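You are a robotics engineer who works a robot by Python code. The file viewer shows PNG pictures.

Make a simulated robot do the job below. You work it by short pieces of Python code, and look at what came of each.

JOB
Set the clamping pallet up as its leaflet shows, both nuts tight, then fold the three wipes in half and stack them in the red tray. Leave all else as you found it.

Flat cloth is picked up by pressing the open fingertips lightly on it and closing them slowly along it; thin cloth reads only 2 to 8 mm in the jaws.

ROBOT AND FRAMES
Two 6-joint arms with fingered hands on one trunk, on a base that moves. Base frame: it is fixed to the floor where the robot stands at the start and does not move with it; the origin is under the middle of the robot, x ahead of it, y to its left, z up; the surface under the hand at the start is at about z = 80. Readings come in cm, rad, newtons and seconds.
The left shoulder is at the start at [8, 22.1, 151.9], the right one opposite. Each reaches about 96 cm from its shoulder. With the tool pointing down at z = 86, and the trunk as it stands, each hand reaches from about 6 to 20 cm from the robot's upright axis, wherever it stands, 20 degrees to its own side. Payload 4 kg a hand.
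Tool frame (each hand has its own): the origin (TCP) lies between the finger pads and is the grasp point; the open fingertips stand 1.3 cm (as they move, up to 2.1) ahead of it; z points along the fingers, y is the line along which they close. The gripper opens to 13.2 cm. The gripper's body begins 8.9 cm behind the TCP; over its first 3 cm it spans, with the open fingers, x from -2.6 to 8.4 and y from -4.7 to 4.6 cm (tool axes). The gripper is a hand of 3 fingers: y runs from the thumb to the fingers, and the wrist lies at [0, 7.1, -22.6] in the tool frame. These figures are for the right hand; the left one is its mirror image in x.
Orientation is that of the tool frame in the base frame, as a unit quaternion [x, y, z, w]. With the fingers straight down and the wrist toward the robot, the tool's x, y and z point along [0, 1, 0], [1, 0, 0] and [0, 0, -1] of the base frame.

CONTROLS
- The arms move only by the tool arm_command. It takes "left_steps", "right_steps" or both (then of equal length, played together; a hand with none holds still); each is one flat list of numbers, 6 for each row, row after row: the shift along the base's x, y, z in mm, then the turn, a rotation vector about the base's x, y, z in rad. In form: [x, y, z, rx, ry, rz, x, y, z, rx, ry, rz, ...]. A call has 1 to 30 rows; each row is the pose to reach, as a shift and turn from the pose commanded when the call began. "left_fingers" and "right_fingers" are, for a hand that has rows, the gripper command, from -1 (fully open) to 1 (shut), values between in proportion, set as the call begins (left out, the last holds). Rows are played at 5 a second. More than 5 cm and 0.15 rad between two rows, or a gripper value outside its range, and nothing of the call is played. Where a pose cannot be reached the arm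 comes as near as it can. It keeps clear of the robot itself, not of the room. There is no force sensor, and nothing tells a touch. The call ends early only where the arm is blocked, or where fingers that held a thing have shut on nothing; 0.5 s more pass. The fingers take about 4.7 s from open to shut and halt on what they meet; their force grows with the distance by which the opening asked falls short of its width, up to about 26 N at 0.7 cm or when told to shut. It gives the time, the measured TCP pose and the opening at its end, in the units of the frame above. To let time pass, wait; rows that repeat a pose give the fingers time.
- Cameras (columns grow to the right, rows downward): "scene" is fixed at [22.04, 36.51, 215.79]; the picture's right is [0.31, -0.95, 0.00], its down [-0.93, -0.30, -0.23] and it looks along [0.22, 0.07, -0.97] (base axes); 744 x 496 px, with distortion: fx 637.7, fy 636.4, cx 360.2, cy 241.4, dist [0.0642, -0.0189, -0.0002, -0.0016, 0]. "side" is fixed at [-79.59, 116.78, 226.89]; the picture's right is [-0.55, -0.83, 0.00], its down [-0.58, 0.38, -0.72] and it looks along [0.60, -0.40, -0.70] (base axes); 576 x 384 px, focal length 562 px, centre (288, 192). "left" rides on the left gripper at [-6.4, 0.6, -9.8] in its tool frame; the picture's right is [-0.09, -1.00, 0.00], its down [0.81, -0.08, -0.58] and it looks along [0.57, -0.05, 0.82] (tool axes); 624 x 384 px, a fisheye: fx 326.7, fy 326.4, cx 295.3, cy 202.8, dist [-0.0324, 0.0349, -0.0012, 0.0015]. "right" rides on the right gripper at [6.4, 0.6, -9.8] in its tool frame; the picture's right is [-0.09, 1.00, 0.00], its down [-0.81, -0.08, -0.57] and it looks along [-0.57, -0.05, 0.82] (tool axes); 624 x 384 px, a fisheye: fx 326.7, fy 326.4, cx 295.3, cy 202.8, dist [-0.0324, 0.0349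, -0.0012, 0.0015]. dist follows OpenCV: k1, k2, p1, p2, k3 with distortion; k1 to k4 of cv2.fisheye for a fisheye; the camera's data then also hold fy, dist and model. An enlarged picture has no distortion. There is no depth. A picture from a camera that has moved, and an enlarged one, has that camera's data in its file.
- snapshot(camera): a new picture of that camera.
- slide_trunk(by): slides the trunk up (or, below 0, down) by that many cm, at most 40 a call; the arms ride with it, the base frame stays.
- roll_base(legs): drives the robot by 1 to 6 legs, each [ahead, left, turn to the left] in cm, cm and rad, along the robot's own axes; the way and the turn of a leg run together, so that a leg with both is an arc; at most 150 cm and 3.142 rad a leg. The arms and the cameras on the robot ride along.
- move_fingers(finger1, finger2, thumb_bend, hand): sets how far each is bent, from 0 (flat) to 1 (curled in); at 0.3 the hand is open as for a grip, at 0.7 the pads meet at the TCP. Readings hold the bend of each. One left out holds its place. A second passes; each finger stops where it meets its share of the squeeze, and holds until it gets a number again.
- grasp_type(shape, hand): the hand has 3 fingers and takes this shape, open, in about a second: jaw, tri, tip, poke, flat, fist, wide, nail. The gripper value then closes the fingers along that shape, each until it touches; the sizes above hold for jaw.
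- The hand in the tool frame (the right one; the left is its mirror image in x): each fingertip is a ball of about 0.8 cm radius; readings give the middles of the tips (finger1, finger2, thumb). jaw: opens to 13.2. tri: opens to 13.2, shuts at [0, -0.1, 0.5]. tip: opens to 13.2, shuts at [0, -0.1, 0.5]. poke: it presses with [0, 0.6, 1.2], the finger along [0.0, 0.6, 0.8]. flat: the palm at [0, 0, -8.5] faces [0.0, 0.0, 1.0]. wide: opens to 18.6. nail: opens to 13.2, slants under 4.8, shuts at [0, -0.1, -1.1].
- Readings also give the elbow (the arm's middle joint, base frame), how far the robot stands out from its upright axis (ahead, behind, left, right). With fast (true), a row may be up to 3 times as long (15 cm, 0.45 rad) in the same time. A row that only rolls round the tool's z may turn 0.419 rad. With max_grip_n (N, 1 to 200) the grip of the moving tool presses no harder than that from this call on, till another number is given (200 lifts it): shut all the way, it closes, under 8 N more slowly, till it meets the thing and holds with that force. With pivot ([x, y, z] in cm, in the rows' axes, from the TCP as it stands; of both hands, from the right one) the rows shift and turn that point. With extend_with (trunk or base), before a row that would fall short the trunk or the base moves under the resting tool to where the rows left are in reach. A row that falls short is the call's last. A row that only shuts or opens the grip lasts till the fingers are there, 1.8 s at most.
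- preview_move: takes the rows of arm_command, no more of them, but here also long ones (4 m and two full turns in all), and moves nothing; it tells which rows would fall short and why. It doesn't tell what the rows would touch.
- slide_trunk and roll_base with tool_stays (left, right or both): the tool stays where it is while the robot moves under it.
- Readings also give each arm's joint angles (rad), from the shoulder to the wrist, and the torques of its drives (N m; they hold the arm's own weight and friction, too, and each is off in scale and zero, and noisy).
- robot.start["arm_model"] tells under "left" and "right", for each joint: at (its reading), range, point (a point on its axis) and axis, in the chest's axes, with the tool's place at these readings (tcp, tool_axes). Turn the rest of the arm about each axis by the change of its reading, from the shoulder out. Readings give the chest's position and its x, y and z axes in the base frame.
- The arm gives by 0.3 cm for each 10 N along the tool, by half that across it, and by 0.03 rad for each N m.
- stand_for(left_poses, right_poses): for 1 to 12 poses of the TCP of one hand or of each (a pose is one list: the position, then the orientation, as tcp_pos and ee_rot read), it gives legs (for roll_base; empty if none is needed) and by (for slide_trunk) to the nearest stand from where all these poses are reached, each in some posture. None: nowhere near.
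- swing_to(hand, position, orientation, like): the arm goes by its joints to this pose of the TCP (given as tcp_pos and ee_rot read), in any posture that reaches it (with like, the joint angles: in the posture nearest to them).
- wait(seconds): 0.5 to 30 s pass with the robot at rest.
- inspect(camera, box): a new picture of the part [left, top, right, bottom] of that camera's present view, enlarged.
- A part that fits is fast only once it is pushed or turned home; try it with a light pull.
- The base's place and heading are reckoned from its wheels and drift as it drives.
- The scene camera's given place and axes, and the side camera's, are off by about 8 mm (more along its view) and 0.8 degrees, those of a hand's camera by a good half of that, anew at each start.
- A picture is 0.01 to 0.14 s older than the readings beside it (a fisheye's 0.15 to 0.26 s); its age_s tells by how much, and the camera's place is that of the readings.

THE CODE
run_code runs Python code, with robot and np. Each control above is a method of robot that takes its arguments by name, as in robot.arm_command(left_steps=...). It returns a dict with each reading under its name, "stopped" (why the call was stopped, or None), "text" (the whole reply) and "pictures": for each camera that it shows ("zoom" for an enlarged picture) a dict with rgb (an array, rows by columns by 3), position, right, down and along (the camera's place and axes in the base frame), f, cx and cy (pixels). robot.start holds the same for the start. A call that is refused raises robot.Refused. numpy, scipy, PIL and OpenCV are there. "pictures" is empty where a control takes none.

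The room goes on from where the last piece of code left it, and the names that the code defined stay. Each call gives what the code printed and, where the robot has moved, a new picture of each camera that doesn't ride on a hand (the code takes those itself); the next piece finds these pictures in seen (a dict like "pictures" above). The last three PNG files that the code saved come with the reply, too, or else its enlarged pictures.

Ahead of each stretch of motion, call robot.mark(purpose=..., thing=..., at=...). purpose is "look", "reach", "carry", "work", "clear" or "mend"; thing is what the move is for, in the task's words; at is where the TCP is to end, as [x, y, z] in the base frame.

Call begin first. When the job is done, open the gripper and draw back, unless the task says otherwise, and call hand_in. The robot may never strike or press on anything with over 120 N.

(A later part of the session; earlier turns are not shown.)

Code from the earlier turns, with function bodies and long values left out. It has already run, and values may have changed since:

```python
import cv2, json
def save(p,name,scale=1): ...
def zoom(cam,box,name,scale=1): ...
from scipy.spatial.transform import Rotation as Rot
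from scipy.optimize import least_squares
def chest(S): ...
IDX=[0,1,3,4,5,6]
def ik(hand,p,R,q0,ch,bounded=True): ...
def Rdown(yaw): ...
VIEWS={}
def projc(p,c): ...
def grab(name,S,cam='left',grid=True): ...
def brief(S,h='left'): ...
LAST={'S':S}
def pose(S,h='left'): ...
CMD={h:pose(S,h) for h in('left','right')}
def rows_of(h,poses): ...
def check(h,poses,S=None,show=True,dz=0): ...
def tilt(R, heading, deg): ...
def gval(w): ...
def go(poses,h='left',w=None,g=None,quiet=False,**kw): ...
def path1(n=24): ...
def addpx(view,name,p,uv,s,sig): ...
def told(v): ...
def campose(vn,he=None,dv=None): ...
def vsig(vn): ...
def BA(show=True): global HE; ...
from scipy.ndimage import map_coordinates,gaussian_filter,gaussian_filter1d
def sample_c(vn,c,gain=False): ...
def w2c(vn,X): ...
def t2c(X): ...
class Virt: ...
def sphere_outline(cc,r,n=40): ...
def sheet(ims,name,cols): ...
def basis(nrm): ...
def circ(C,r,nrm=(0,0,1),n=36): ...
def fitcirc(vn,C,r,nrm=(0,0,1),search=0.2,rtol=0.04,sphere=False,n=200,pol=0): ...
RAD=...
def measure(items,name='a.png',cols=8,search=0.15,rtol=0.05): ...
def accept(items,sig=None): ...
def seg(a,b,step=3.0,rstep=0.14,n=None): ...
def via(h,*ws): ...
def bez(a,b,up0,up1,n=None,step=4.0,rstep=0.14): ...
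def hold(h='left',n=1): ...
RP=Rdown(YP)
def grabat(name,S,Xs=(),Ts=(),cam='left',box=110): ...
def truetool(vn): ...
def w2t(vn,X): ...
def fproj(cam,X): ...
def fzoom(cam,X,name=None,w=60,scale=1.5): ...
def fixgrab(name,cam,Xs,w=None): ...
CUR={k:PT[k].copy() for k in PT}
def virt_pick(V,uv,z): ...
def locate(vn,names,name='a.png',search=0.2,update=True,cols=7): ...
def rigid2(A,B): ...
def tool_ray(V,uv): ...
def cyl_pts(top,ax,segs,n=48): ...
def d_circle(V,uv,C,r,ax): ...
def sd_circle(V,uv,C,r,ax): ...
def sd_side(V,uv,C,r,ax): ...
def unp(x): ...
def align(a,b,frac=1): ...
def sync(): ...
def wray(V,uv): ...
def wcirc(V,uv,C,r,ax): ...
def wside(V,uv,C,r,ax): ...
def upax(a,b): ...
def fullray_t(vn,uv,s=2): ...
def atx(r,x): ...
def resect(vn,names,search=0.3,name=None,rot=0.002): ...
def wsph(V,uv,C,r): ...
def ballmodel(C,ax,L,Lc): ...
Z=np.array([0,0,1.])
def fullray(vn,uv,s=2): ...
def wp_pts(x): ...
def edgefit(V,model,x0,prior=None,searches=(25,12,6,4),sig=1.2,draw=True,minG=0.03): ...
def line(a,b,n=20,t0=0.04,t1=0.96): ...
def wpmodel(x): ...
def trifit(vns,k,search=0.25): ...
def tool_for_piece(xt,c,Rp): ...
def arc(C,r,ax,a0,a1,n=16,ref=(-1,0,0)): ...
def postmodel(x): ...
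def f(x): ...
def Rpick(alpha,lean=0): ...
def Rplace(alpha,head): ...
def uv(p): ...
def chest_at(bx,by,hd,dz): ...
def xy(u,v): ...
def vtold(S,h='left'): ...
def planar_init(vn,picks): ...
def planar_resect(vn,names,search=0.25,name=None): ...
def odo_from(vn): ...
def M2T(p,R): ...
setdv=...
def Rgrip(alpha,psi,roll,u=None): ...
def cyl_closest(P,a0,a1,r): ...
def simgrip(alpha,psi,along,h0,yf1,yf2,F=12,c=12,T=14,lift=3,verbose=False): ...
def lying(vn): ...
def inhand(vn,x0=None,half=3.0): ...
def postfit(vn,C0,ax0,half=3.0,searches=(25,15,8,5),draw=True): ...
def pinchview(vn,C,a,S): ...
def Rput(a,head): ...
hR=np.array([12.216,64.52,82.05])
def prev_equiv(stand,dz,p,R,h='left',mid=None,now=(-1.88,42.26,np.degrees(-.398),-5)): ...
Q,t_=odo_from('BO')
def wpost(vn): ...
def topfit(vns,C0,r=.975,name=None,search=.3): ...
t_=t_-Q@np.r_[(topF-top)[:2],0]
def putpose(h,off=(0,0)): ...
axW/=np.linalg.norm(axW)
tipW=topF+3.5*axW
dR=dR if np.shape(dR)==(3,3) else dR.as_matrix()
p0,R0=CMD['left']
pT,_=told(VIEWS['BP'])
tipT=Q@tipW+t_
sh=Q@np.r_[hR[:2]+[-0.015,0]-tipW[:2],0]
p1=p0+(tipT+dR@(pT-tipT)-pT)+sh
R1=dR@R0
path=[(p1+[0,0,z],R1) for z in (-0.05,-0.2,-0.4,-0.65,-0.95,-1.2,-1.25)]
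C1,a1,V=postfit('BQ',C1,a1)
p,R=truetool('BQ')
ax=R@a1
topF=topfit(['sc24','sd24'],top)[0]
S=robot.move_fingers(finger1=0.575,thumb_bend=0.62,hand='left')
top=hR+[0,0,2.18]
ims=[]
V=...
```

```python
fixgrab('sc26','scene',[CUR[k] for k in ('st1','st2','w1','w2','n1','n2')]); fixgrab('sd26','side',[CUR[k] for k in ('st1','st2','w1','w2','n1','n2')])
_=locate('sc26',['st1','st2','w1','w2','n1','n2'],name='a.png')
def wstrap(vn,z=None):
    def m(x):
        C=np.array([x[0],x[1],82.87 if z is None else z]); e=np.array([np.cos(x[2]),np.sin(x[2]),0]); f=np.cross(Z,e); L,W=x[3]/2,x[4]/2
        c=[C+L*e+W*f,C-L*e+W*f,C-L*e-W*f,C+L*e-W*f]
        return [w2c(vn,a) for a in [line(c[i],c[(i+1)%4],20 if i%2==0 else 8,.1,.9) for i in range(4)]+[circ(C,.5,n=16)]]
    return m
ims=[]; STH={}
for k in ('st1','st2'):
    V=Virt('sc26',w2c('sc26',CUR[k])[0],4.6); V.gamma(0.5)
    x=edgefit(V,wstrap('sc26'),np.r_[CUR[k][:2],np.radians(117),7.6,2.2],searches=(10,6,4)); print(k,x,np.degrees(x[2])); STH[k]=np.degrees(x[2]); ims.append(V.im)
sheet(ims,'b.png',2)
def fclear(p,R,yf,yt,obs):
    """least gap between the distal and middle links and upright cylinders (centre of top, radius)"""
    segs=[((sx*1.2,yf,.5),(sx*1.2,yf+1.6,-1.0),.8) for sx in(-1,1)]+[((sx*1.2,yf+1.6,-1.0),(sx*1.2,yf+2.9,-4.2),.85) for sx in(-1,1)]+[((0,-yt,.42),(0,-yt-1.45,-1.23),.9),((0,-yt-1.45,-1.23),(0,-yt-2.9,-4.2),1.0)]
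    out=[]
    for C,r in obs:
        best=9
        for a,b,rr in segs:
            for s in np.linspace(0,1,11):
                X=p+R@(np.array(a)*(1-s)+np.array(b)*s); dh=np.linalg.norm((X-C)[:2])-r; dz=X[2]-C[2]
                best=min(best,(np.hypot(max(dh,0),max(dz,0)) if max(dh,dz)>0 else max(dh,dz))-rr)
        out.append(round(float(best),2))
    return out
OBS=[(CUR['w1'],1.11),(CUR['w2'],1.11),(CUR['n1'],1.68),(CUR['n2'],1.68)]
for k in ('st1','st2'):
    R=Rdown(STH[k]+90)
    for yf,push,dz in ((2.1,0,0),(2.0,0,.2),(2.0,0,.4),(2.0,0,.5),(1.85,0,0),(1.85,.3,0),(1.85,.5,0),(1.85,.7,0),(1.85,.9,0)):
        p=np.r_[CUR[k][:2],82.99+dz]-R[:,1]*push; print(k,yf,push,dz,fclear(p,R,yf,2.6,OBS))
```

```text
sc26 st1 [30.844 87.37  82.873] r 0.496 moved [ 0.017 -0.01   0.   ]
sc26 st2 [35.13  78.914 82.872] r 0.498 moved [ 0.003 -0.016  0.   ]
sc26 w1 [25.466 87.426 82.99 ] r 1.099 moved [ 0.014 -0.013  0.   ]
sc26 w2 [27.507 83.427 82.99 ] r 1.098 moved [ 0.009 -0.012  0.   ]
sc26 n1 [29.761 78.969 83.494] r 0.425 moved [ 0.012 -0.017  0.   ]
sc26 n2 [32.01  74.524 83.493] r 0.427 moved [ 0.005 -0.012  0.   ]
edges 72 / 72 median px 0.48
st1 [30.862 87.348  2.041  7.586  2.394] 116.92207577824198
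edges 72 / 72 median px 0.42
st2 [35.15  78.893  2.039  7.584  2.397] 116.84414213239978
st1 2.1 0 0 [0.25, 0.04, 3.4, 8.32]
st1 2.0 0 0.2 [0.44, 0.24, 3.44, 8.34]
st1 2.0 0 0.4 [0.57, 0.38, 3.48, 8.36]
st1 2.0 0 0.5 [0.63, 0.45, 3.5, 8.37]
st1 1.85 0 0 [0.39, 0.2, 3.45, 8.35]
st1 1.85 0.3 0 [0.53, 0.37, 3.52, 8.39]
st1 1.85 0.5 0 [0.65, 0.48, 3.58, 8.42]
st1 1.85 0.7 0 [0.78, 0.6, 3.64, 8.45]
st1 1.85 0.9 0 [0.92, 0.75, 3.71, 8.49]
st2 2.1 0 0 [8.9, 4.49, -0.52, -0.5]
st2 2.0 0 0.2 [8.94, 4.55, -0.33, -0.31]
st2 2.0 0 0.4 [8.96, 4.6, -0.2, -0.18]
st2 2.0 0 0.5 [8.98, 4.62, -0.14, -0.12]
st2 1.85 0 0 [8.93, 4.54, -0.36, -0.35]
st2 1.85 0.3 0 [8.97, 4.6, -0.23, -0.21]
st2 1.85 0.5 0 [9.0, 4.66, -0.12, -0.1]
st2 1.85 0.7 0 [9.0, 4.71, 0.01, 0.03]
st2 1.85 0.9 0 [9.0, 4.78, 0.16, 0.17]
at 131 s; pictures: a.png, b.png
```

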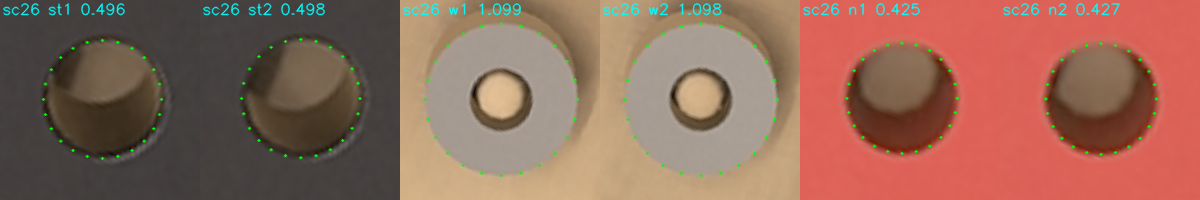

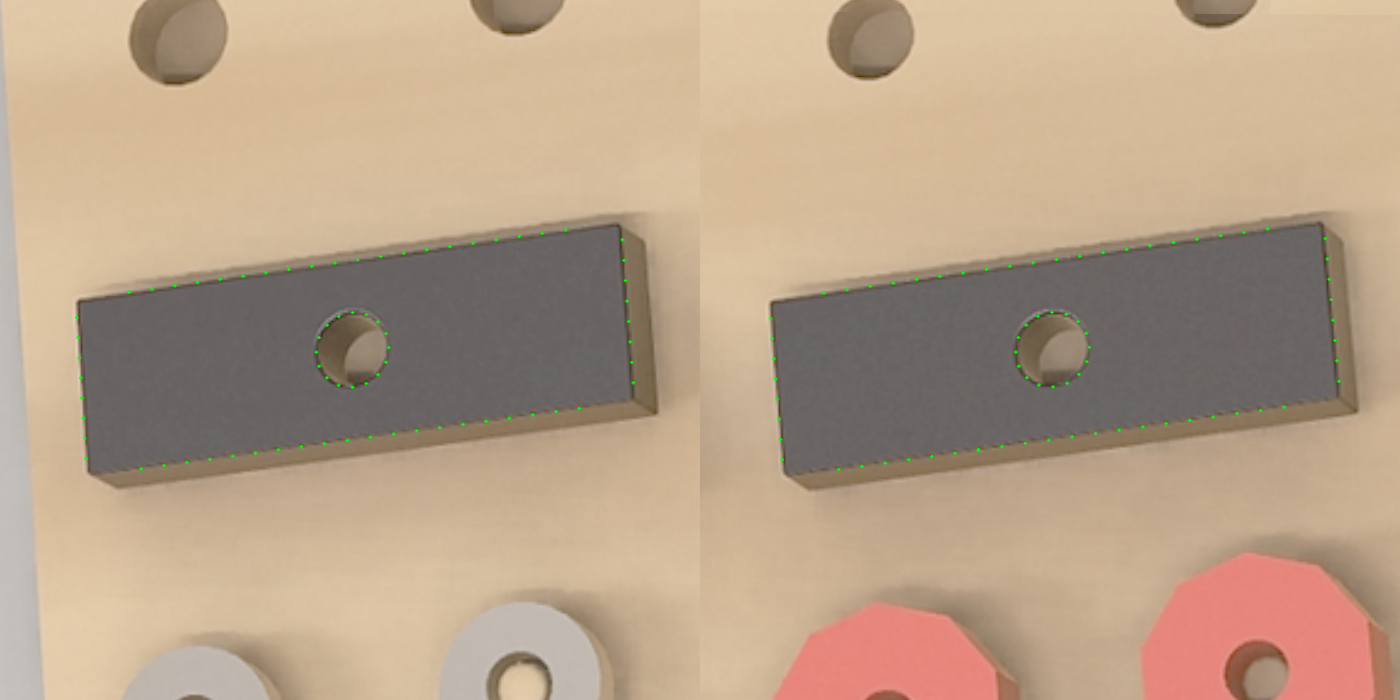

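```python
CMD['left']=told(VIEWS['BR']); p0,R0=CMD['left']
Rs=Rdown(STH['st1']+90); eL=np.array([np.cos(np.radians(117)),np.sin(np.radians(117)),0])
pre=M2T(np.r_[CUR['st1'][:2],84.9]+0.12*eL-0.1*Rs[:,1],Rs)
up=p0-R0[:,2]*1.6+[0,0,1.6]
path=[(p0+(up-p0)*0.35,R0),(up,R0)]+bez((up,R0),pre,[0,-2,9],[-1,-1,8],step=3.6,rstep=0.14)+[pre]
OB2=[(CUR['sR'],.4),(CUR['sL'],.4),(hR+[0,0,2.2],1.),(CUR['ballP']+[0,0,.8],.8)]+OBS
q=np.array(S['left_joint angles'])
for p,R in path:
    q,e=ik('left',p,R,q,chest(S),True); print(p,q[IDX],'%.2f'%e,min(fclear(Q.T@(p-t_),Q.T@R,2.3,2.4,OB2)))
print(len(path),robot.preview_move(left_steps=rows_of('left',path))['text'])
```

```text
[12.231 62.841 85.361] [ 1.514 -0.601  1.867  1.243 -0.899  0.65 ] 0.00 0.68
[11.779 62.251 87.129] [ 1.526 -0.637  1.938  1.218 -0.921  0.686] 0.00 1.74
[11.875 62.143 88.198] [ 1.482 -0.649  1.99   1.169 -0.88   0.808] 0.00 2.47
[12.225 62.368 89.312] [ 1.431 -0.647  2.039  1.097 -0.838  0.966] 0.00 2.83
[12.903 63.049 90.369] [ 1.38  -0.624  2.079  0.997 -0.81   1.156] 0.00 2.75
[13.949 64.253 91.281] [ 1.338 -0.576  2.102  0.879 -0.806  1.366] 0.00 2.77
[15.361 65.988 91.978] [ 1.307 -0.502  2.103  0.761 -0.828  1.572] 0.00 2.34
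[17.096 68.202 92.411] [ 1.288 -0.405  2.075  0.658 -0.868  1.758] 0.00 2.99
[19.074 70.786 92.55 ] [ 1.277 -0.294  2.017  0.577 -0.913  1.916] 0.00 4.5
[21.191 73.593 92.389] [ 1.273 -0.176  1.93   0.516 -0.95   2.046] 0.00 5.27
[23.325 76.45  91.944] [ 1.272 -0.057  1.818  0.47  -0.973  2.153] 0.00 5.36
[25.353 79.183 91.244] [ 1.273  0.058  1.686  0.437 -0.978  2.241] 0.00 6.43
[27.167 81.633 90.338] [ 1.275  0.164  1.543  0.413 -0.967  2.315] 0.00 5.98
[28.682 83.677 89.282] [ 1.278  0.261  1.396  0.397 -0.943  2.377] 0.00 4.63
[29.848 85.244 88.142] [ 1.281  0.345  1.251  0.386 -0.912  2.429] 0.00 3.57
[30.657 86.315 86.985] [ 1.283  0.417  1.118  0.381 -0.876  2.472] 0.00 2.56
[31.137 86.931 85.882] [ 1.286  0.474  1.001  0.379 -0.842  2.507] 0.00 1.85
[31.353 87.185 84.9  ] [ 1.288  0.517  0.907  0.379 -0.811  2.535] 0.00 1.34
[31.353 87.185 84.9  ] [ 1.288  0.517  0.907  0.379 -0.811  2.535] 0.00 1.34
19 every row is in reach
left fingertips at the last pose, as now bent (base frame): [[28.3, 87.0, 84.1], [29.9, 85.1, 84.4], [33.3, 88.2, 84.4]]
at 131 s; pictures: scene, side
```

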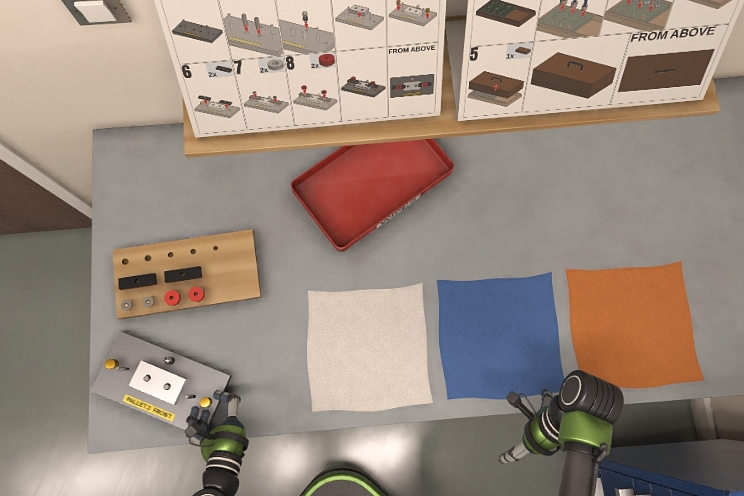

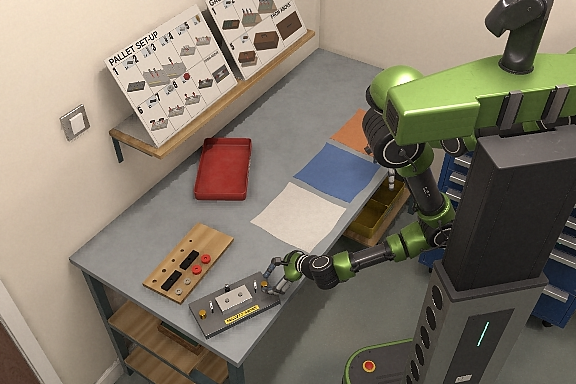

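```python
robot.mark(purpose='reach',thing='first black strap',at=[float(a) for a in pre[0]])
S=go(path,w=3.2)
grabat('BS',S,Xs=[CUR[k] for k in('st1','w1','w2','n1','st2','bh3')]); setdv('BS'); print(told(VIEWS['BS'])[0]-CMD['left'][0])
_=locate('BS',['st1','w1','st2','bh3'],name='a.png',update=False); save(VIEWS['BS']['full'],'b.png',2); fzoom('scene',CUR['st1'],'c.png',w=70)
```

```text
t 135.1 stop None pos [31.38 87.33 84.73] dp [ 0.027  0.145 -0.17 ] dR [ 0.003 -0.002  0.002] w 3.27 chestz 146.81
   q [1.293, 0.499, 0.0, 0.942, 0.379, -0.82, 2.536] tq [0.16, 25.65, -1.33, 7.94, 0.04, 0.31, 0.03] tips [[-1.1, 2.41, 0.54], [1.2, 2.37, 0.49], [-0.07, -2.47, 0.4]]
grab BS 0.6 s
[-0.056  0.05  -0.181]
BS st1 [30.821 87.495 82.873] r 0.484 moved [-0.024  0.124  0.   ]
BS w1 [25.433 87.55  82.99 ] r 1.096 moved [-0.033  0.124  0.   ]
BS st2 [35.065 79.087 82.872] r 0.470 moved [-0.065  0.172  0.   ]
BS bh3 [38.328 83.396 81.669] r 0.592 moved [-0.095  0.13   0.   ]
at 135 s; pictures: scene, side, a.png, b.png, c.png
```

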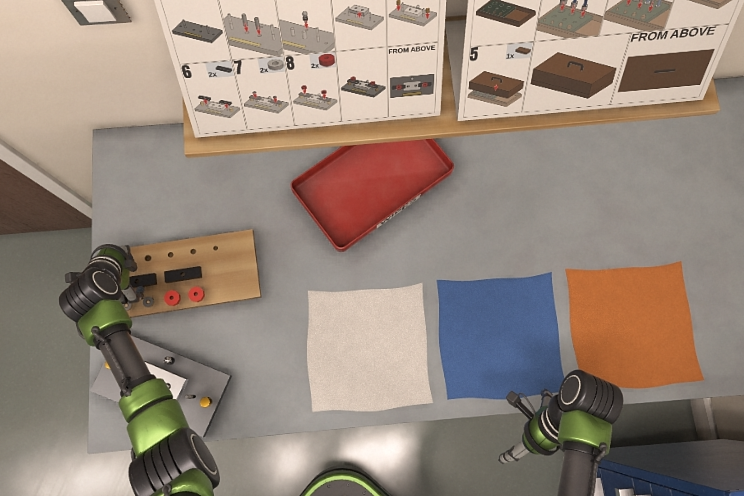

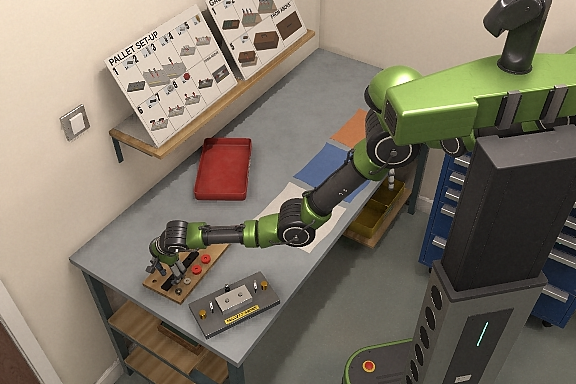

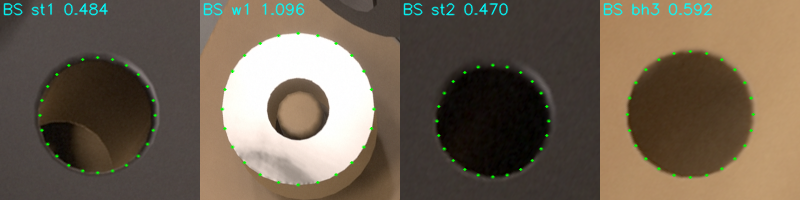

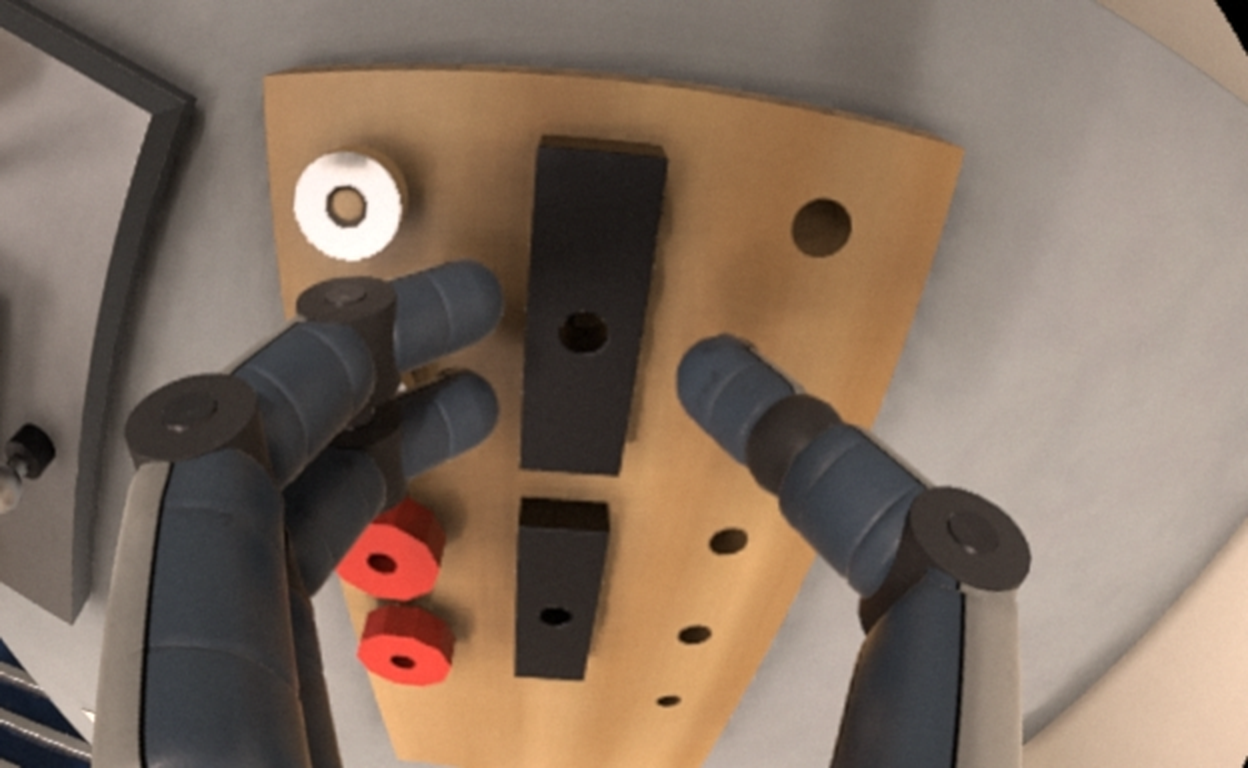

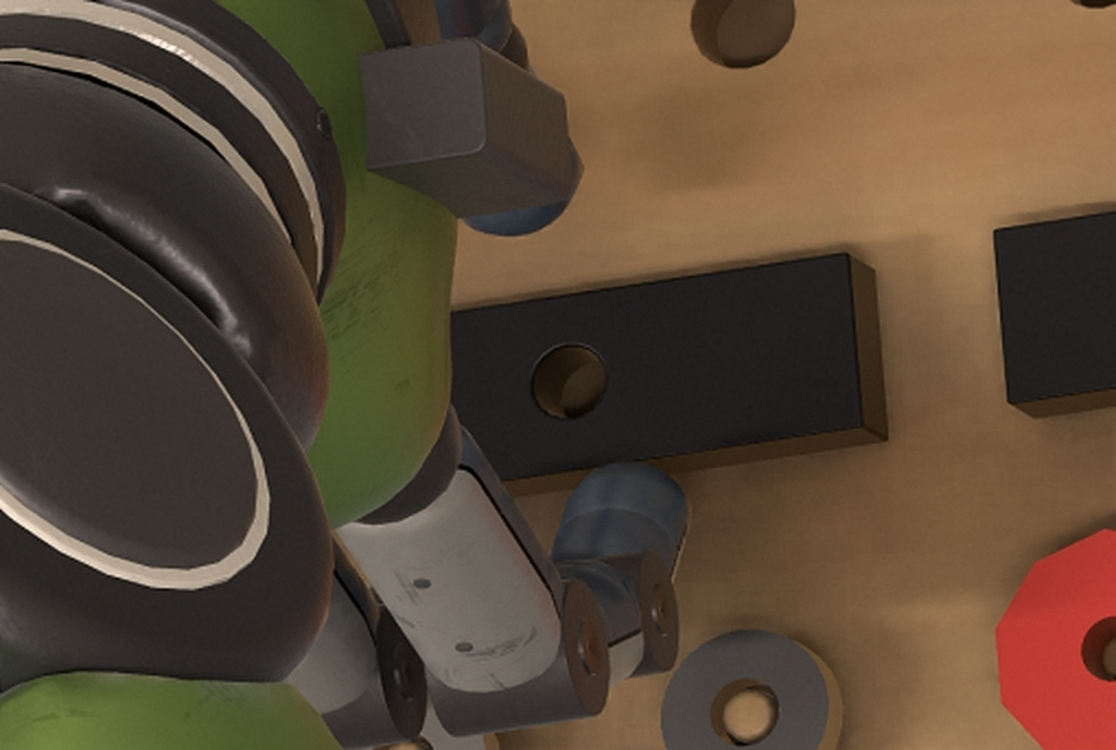

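```python
planar_resect('BS',['st1','w1','st2','bh3','bh4'])
def aimer(vn):
    pT,RT=told(VIEWS[vn]); pM,RM=truetool(vn); pC,RC=CMD['left']; Rq=RT@RM.T
    return lambda p,R:(pC+Rq@(np.array(p)-pM),RC@RM.T@R)
A=aimer('BS'); print(truetool('BS')[0])
c=np.r_[CUR['st1'][:2],0]+0.1*eL
pl=[c-Rs[:,1]*pu+[0,0,z] for pu,z in ((.12,84.2),(.2,83.65),(.33,83.3),(.45,83.08),(.47,83.04))]
print([min(fclear(p,Rs,2.4,2.5,OBS)) for p in pl])
path=[A(p,Rs) for p in pl]
robot.mark(purpose='reach',thing='first black strap',at=[float(a) for a in path[-1][0]])
S=go(path)
S=go(hold(n=1),g=1.0,max_grip_n=13)
grabat('BT',S,Xs=[CUR[k] for k in('st1','w1','n1','st2','bh3')],Ts=[(-3.8,0,.2),(3.8,0,.2),(0,1.5,.5),(0,-1.5,.5)]); setdv('BT'); save(VIEWS['BT']['full'],'b.png',2); fzoom('scene',CUR['st1'],'c.png',w=70)
```

```text
BS dv [-0.45   0.238  0.047] [-0.633 -1.224 11.268] res [0.015 0.012 0.017 0.01  0.011] [0.485, 1.096, 0.47, 0.592, 0.59]
[30.846 87.474 84.766]
[0.79, 0.46, 0.3, 0.23, 0.22]
t 136.5 stop None pos [31.79 87.43 83.06] dp [ 0.065  0.049 -0.114] dR [ 0.004  0.001 -0.002] w 3.3 chestz 146.81
   q [1.288, 0.534, 0.0, 0.831, 0.408, -0.754, 2.492] tq [0.21, 27.66, -1.34, 7.42, 0.11, 0.37, -0.02] tips [[-1.1, 2.41, 0.54], [1.2, 2.37, 0.49], [-0.07, -2.47, 0.4]]
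t 137.9 stop None pos [31.77 87.43 83.01] dp [ 0.045  0.049 -0.164] dR [ 0.004  0.001 -0.002] w 2.21 chestz 146.81
   q [1.288, 0.534, 0.0, 0.831, 0.41, -0.754, 2.491] tq [1.1, 28.03, -1.32, 7.75, 0.04, 0.32, -0.05] tips [[-1.14, 2.0, 0.48], [1.15, 2.02, 0.49], [-0.03, -1.61, 0.27]]
grab BT 0.6 s
at 138 s; pictures: scene, side, b.png, c.png
```

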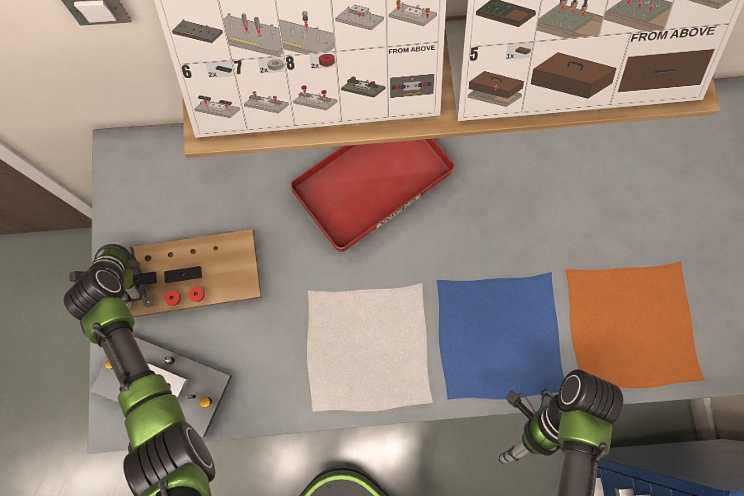

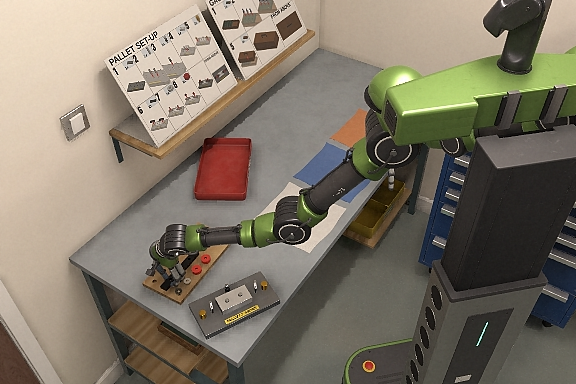

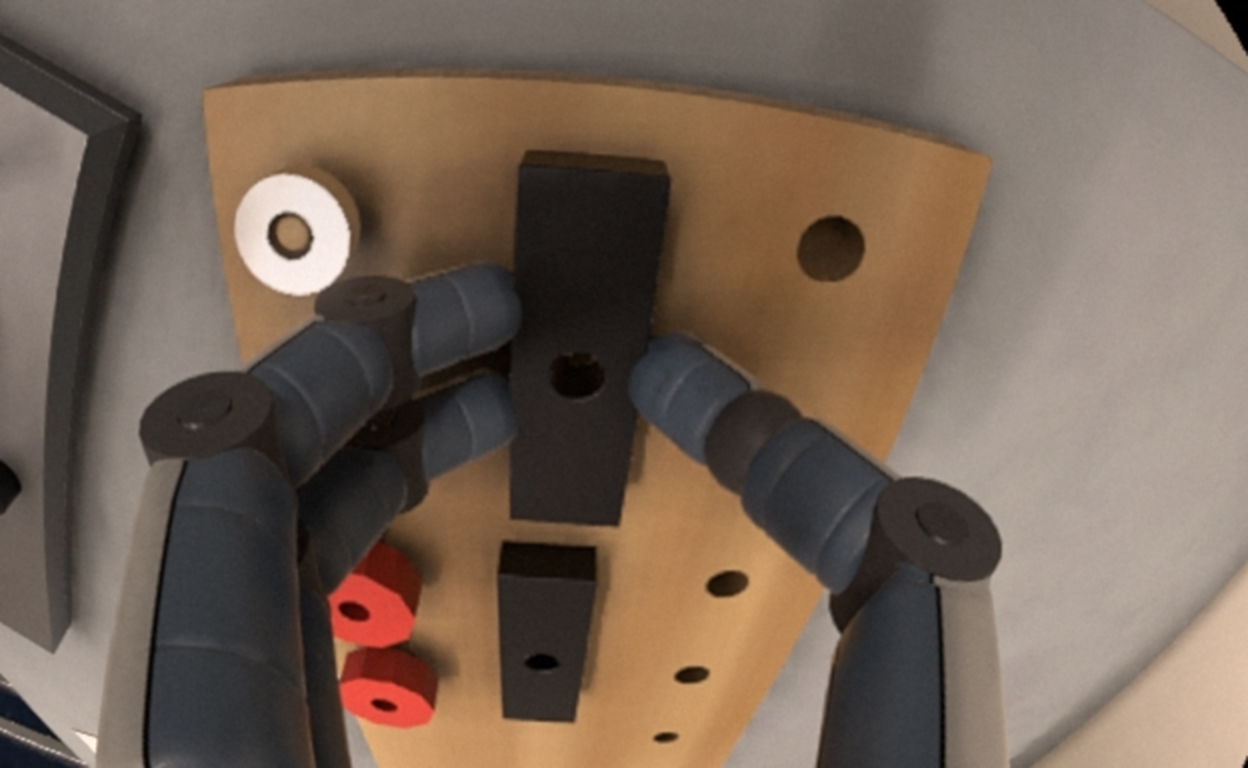

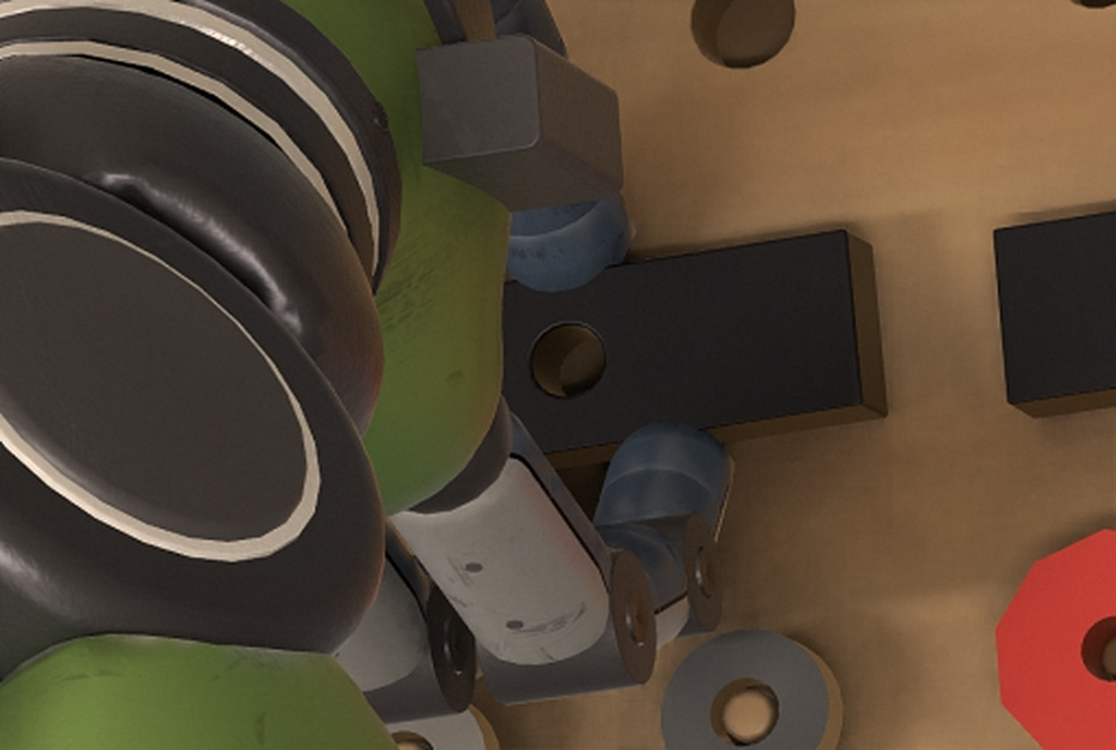

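```python
def strapR(x): return Rot.from_rotvec(x[3:6]).as_matrix()
def strapmodel(x):
    C=x[:3]; R=strapR(x); e,f,n=R.T; L,W=3.795,1.198
    c=[C+L*e+W*f,C-L*e+W*f,C-L*e-W*f,C+L*e-W*f]
    ls=[line(c[0],c[1],8,.03,.25),line(c[0],c[1],10,.76,.97),line(c[3],c[2],10,.03,.33),line(c[3],c[2],12,.64,.97),line(c[0],c[3],8,.1,.9),line(c[1],c[2],8,.1,.9),line(c[1]+1.2*n,c[2]+1.2*n,8,.1,.9),circ(C,.5,n,n=20)]
    return [t2c(a) for a in ls]
def strapfit(vn,x0,searches=(20,10,6,4)):
    V=Virt(vn,t2c(x0[:3]-[0.8,0,0])[0],4.6,n=900); V.gamma(0.5)
    x=edgefit(V,strapmodel,x0,prior=lambda y:list(y[3:6]/.08),searches=searches,minG=0.015); print('strap in hand',x[:3],'rot deg',np.degrees(x[3:])); return x,V
SX,V=strapfit('BT',np.array([0.1,0.2,0.15,0,0,0.])); sheet([V.im],'a.png',1)
planar_resect('BT',['w1','st2','bh3']); p,R=truetool('BT'); print(p,p+R@SX[:3])
```

```text
edges 84 / 84 median px 0.52
strap in hand [0.055 0.172 0.205] rot deg [ 0.96   0.11  -0.504]
BT dv [-0.414  0.224  0.031] [-0.022 -0.073  8.817] res [0.004 0.014 0.014] [1.097, 0.469, 0.593]
[31.275 87.577 83.03 ] [31.146 87.452 82.825]
at 138 s; pictures: a.png
```

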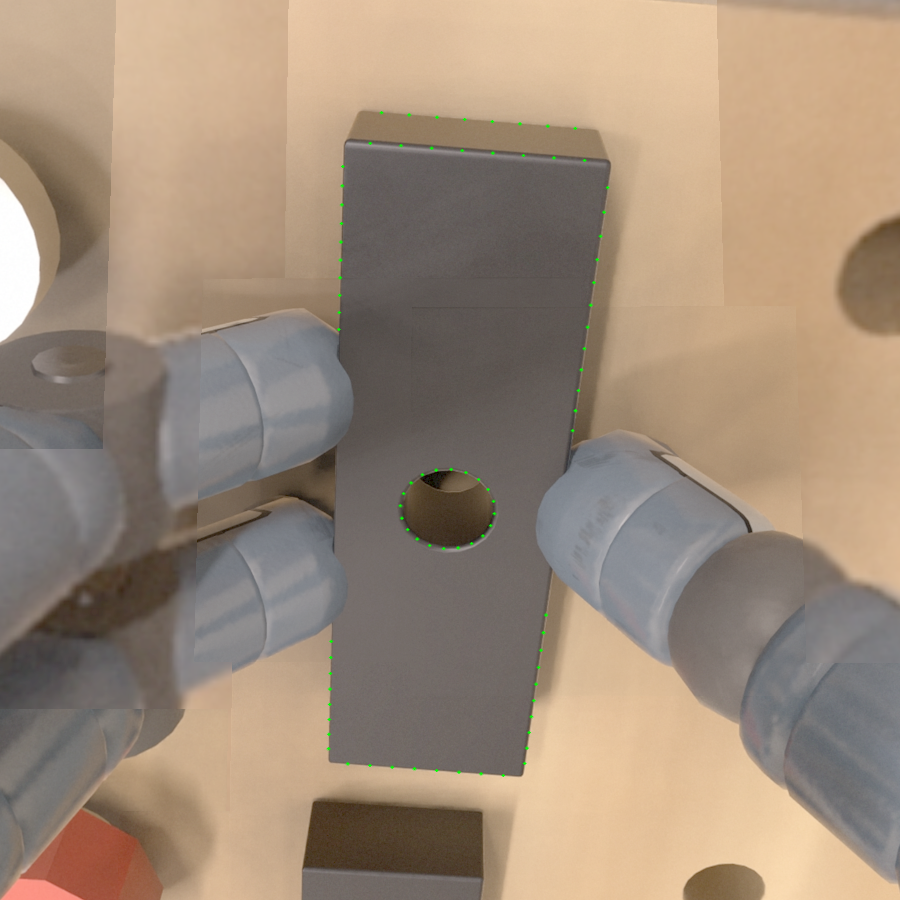

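```python
p0,R0=CMD['left']
robot.mark(purpose='carry',thing='first black strap',at=[float(a) for a in M2T(np.r_[CUR['sL'][:2],85.6],RP)[0]])
S=go([(p0+[0,0,z],R0) for z in (0.5,1.3,2.3)])
TS=[(-3.8,0,.2),(3.8,0,.2),(0,0,.2),(-2,0,.2)]
grabat('BU',S,Ts=TS); setdv('BU'); SX,V=strapfit('BU',SX); sheet([V.im],'a.png',1)
```

```text
t 138.9 stop None pos [31.78 87.45 85.3 ] dp [ 0.055  0.069 -0.174] dR [ 0.007 -0.001 -0.002] w 2.21 chestz 146.81
   q [1.288, 0.506, 0.0, 0.946, 0.377, -0.833, 2.536] tq [0.39, 28.17, -1.31, 8.7, 0.07, 0.27, 0.01] tips [[-1.14, 2.0, 0.48], [1.15, 2.02, 0.49], [-0.03, -1.61, 0.27]]
grab BU 0.6 s
edges 84 / 84 median px 0.45
strap in hand [0.051 0.182 0.196] rot deg [ 1.373  0.133 -0.574]
at 139 s; pictures: scene, side, a.png
```

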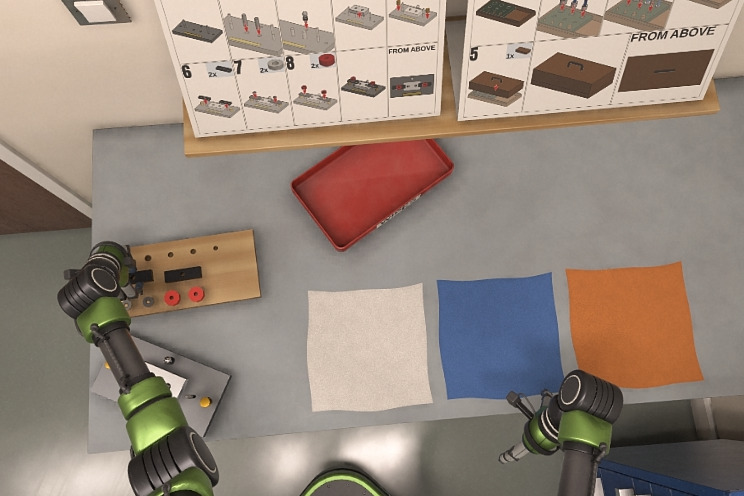

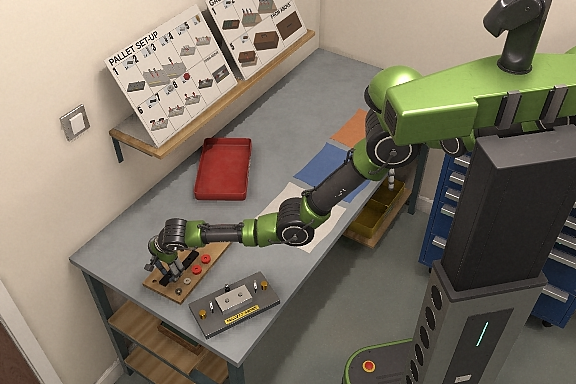

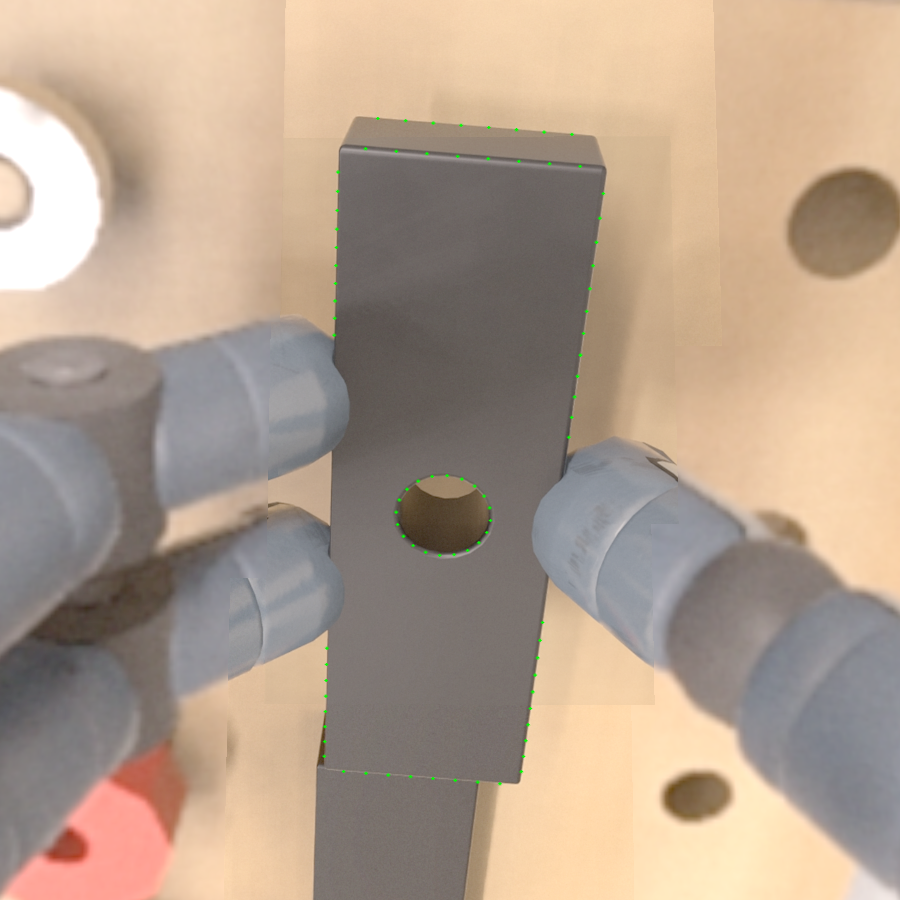

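```python
A=aimer('BU')
def strap_at(stud,ztop,SX):
    R=RP@strapR(SX).T; return np.r_[stud[:2],ztop]-R@SX[:3],R
tgt=A(*strap_at(CUR['sL'],89.3,SX))
path=bez(CMD['left'],tgt,[-1.5,0,4.5],[3,1,2.0],step=3.2)+[tgt]
for p,R in path: print(p)
S=go(path)
def strapcheck(tag,stud,SX,ztop,refs):
    vn='B'+tag; grabat(vn,S,Xs=[CUR[k] for k in refs],Ts=TS); setdv(vn); SX,V=strapfit(vn,SX); ims=[cv2.resize(V.im,(700,700))]
    p,R=truetool(vn); c=p+R@SX[:3]; Rw=R@strapR(SX); print('hand: centre',c,'off',c[:2]-stud[:2],'rot',np.degrees(Rot.from_matrix(Rw@RP.T).as_rotvec()))
    fixgrab('sc'+tag,'scene',[c,stud]); fixgrab('sd'+tag,'side',[c,stud])
    for f in ('sc'+tag,'sd'+tag):
        C,r,_=fitcirc(f,c,.5,search=.25); print(f,C-c,'r %.3f'%r)
        V=Virt(f,w2c(f,c-[0,0,1])[0],4.5); V.gamma(0.55); V.dots(w2c(f,circ(c,.5))); V.dots(w2c(f,circ(stud,.3)),(255,0,0))
        cs=[c+Rw@np.array([sx*3.795,sy*1.198,0]) for sx,sy in((1,1),(-1,1),(-1,-1),(1,-1))]; V.dots(w2c(f,np.vstack([line(cs[i],cs[(i+1)%4],10) for i in range(4)]))); ims.append(V.im)
    ims.append(cv2.resize(VIEWS[vn]['full']['rgb'][:,120:504],(700,700))); sheet(ims,'a.png',2); return SX,c,Rw
CUR['pL']=np.r_[CUR['hL'][:2],84.23]; RAD['pL']=.975; CUR['pR']=np.r_[hR[:2],84.23]; RAD['pR']=.975
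SX,c,Rw=strapcheck('V',CUR['sL'],SX,89.3,['pL','ballP','dtR','sR'])
```

```text
[31.234 87.319 86.392]
[30.173 87.081 87.433]
[28.448 86.621 88.457]
[26.128 85.951 89.347]
[23.434 85.139 90.012]
[20.675 84.283 90.399]
[18.174 83.493 90.502]
[16.179 82.853 90.358]
[14.806 82.406 90.046]
[14.017 82.146 89.675]
[14.017 82.146 89.675]
t 141.4 stop None pos [14.07 82.18 89.6 ] dp [ 0.053  0.034 -0.075] dR [ 0.004 -0.     0.001] w 2.21 chestz 146.81
   q [1.583, 0.175, 0.0, 1.564, 0.642, -1.515, 1.911] tq [1.24, 19.02, -1.3, 8.71, 0.27, 0.06, -0.02] tips [[-1.14, 2.0, 0.48], [1.14, 1.91, 0.49], [-0.03, -1.61, 0.27]]
grab BV 0.7 s
edges 84 / 84 median px 0.52
strap in hand [0.037 0.172 0.436] rot deg [ 0.443  0.592 -0.786]
hand: centre [13.375 82.26  89.154] off [ 0.007 -0.003] rot [-0.573  1.043  0.379]
scV [ 0.097 -0.019  0.   ] r 0.499
sdV [-0.232 -0.222  0.   ] r 0.499
at 141 s; pictures: scene, side, a.png
```

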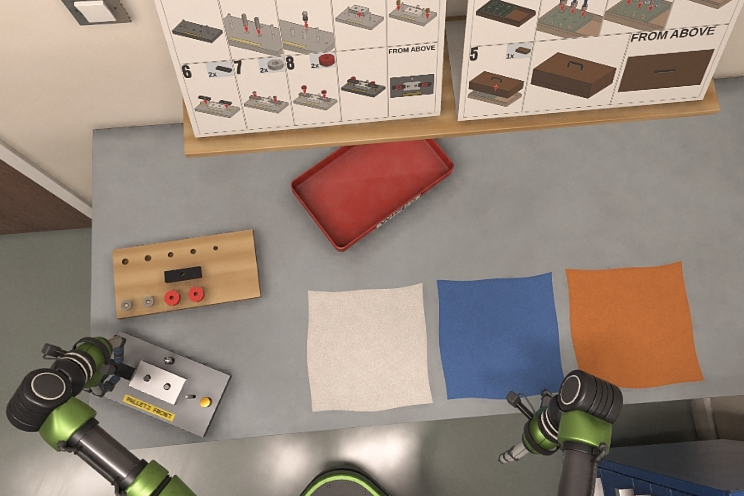

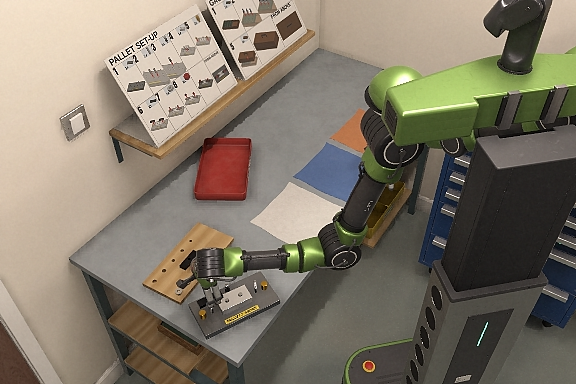

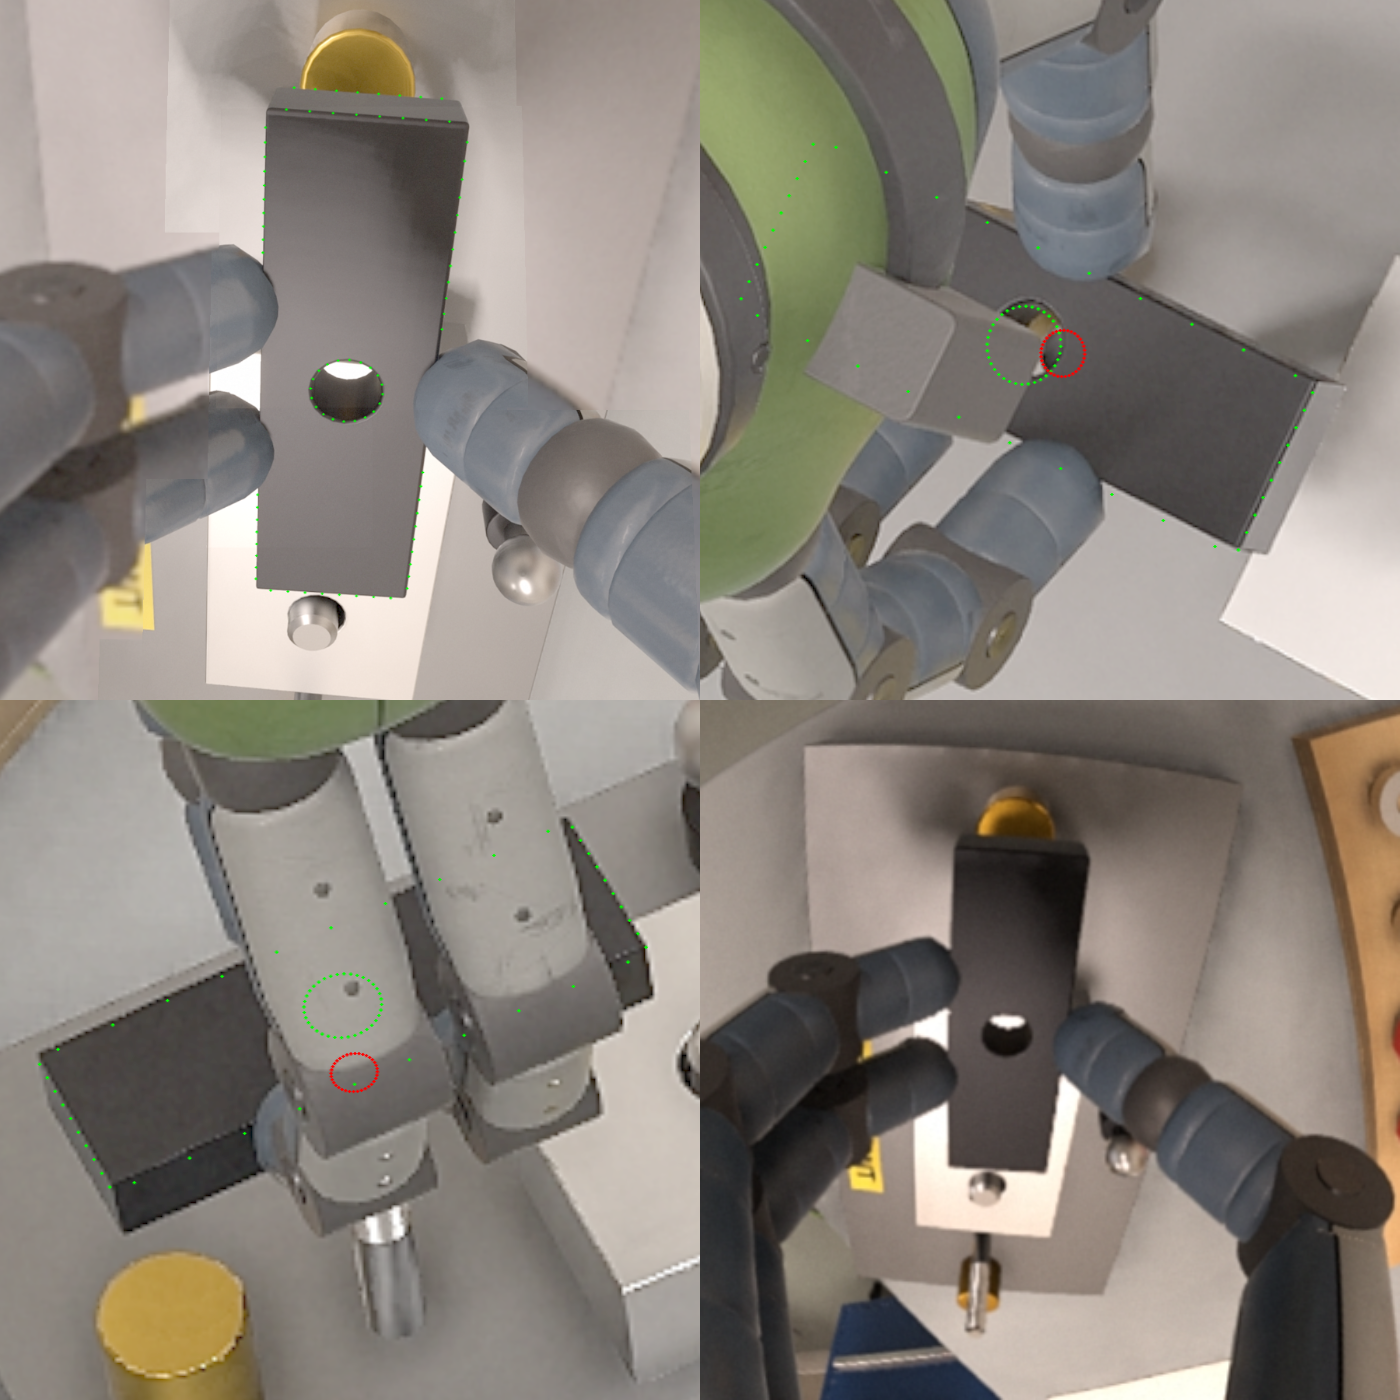

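```python
def multifit(Vs,models,x0,prior=None,searches=(14,8,5,4),sig=1.5,minG=0.03):
    x=np.array(x0,float); Ls=[]
    for V in Vs: L=np.sqrt(V.raw.astype(np.float32)+4); Ls.append(np.stack([gaussian_filter(L[...,k],sig) for k in range(3)],2))
    for sr in searches:
        dat=[]
        for V,m,L in zip(Vs,models,Ls):
            cur=[V.px(c) for c in m(x)]; P=np.vstack(cur); T=np.vstack([np.gradient(c,axis=0) for c in cur]); N=np.c_[-T[:,1],T[:,0]]; N/=np.linalg.norm(N,axis=1)[:,None]
            t=np.arange(-sr,sr+0.01,0.5); Qq=P[:,None]+t[None,:,None]*N[:,None]
            pr=np.stack([map_coordinates(L[...,k],[Qq[...,1],Qq[...,0]],order=1,mode='nearest') for k in range(3)],-1)
            g=np.linalg.norm(np.gradient(pr,0.5,axis=1),axis=-1); i=(g*np.exp(-0.5*(t/sr)**2)).argmax(1); ok=(g[np.arange(len(P)),i]>minG)&(i>0)&(i<len(t)-1)&(P>3).all(1)&(P<V.n-3).all(1)
            dat.append((P+t[i][:,None]*N,N,ok))
        def f(y):
            r=np.concatenate([((np.vstack([V.px(c) for c in m(y)])-E)*N).sum(1)[ok]/1.5 for V,m,(E,N,ok) in zip(Vs,models,dat)])
            return np.r_[r/(1+(r/2)**2)**0.4,prior(y) if prior else []]
        x=least_squares(f,x,x_scale='jac').x
    print('median px',round(float(np.median(abs(f(x))))*1.5,2))
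    for V,m in zip(Vs,models): V.dots(np.vstack(m(x)))
    return x
def wstrapm(vn,parts):
    def m(x):
        C=x[:3]; R=Rot.from_rotvec(x[3:6]).as_matrix()@RP; e,f,n=R.T; L,W=3.795,1.198   # e: toward -y (robot's right), f: toward the robot, n: down
        P=lambda a,b,d=0:C+a*L*e+b*W*f+d*1.2*n
        return [w2c(vn,line(P(*a),P(*b),10,t0,t1)) for a,b,t0,t1 in parts]
    return m
print(RP[:,0],RP[:,1])
pS=[((1,-1),(-1,-1),.03,.33),((1,1),(-1,1),.03,.25),((1,1),(1,-1),.1,.9),((1,1,1),(1,-1,1),.1,.9)]
pD=[((-1,-1),(1,-1),.03,.33),((-1,1),(1,1),.03,.2),((-1,1,1),(1,1,1),.03,.2),((-1,1),(-1,-1),.1,.9),((1,1),(1,-1),.1,.9)]
def fixstrap(tag,c,rv=np.zeros(3),pS=pS,pD=pD):
    Vs=[Virt(f+tag,w2c(f+tag,c-[0,0,.5])[0],4.8) for f in('sc','sd')]
    for V in Vs: V.gamma(.55)
    x=multifit(Vs,[wstrapm('sc'+tag,pS),wstrapm('sd'+tag,pD)],np.r_[c,rv],prior=lambda y:list(y[3:]/.03)); sheet([V.im for V in Vs],'a.png',2)
    print('centre',x[:3],'rot',np.degrees(x[3:])); return x
xs=fixstrap('V',c+[.08,0,.08]); print(xs[:3]-CUR['sL'])
V=Virt('BV',t2c((-0.8,0,.2))[0],4.6,n=1000); V.gamma(.5); V.dots(np.vstack(strapmodel(np.r_[0.051,0.182,0.196,np.radians([1.373,0.133,-0.574])])),(255,0,0)); V.dots(np.vstack(strapmodel(SX))); sheet([V.im],'b.png',1)
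```

```text
[-0.064 -0.998 -0.   ] [-0.998  0.064  0.   ]
median px 0.52
centre [13.444 82.248 89.206] rot [0.269 1.382 0.861]
[ 0.076 -0.015  1.536]
at 141 s; pictures: a.png, b.png
```

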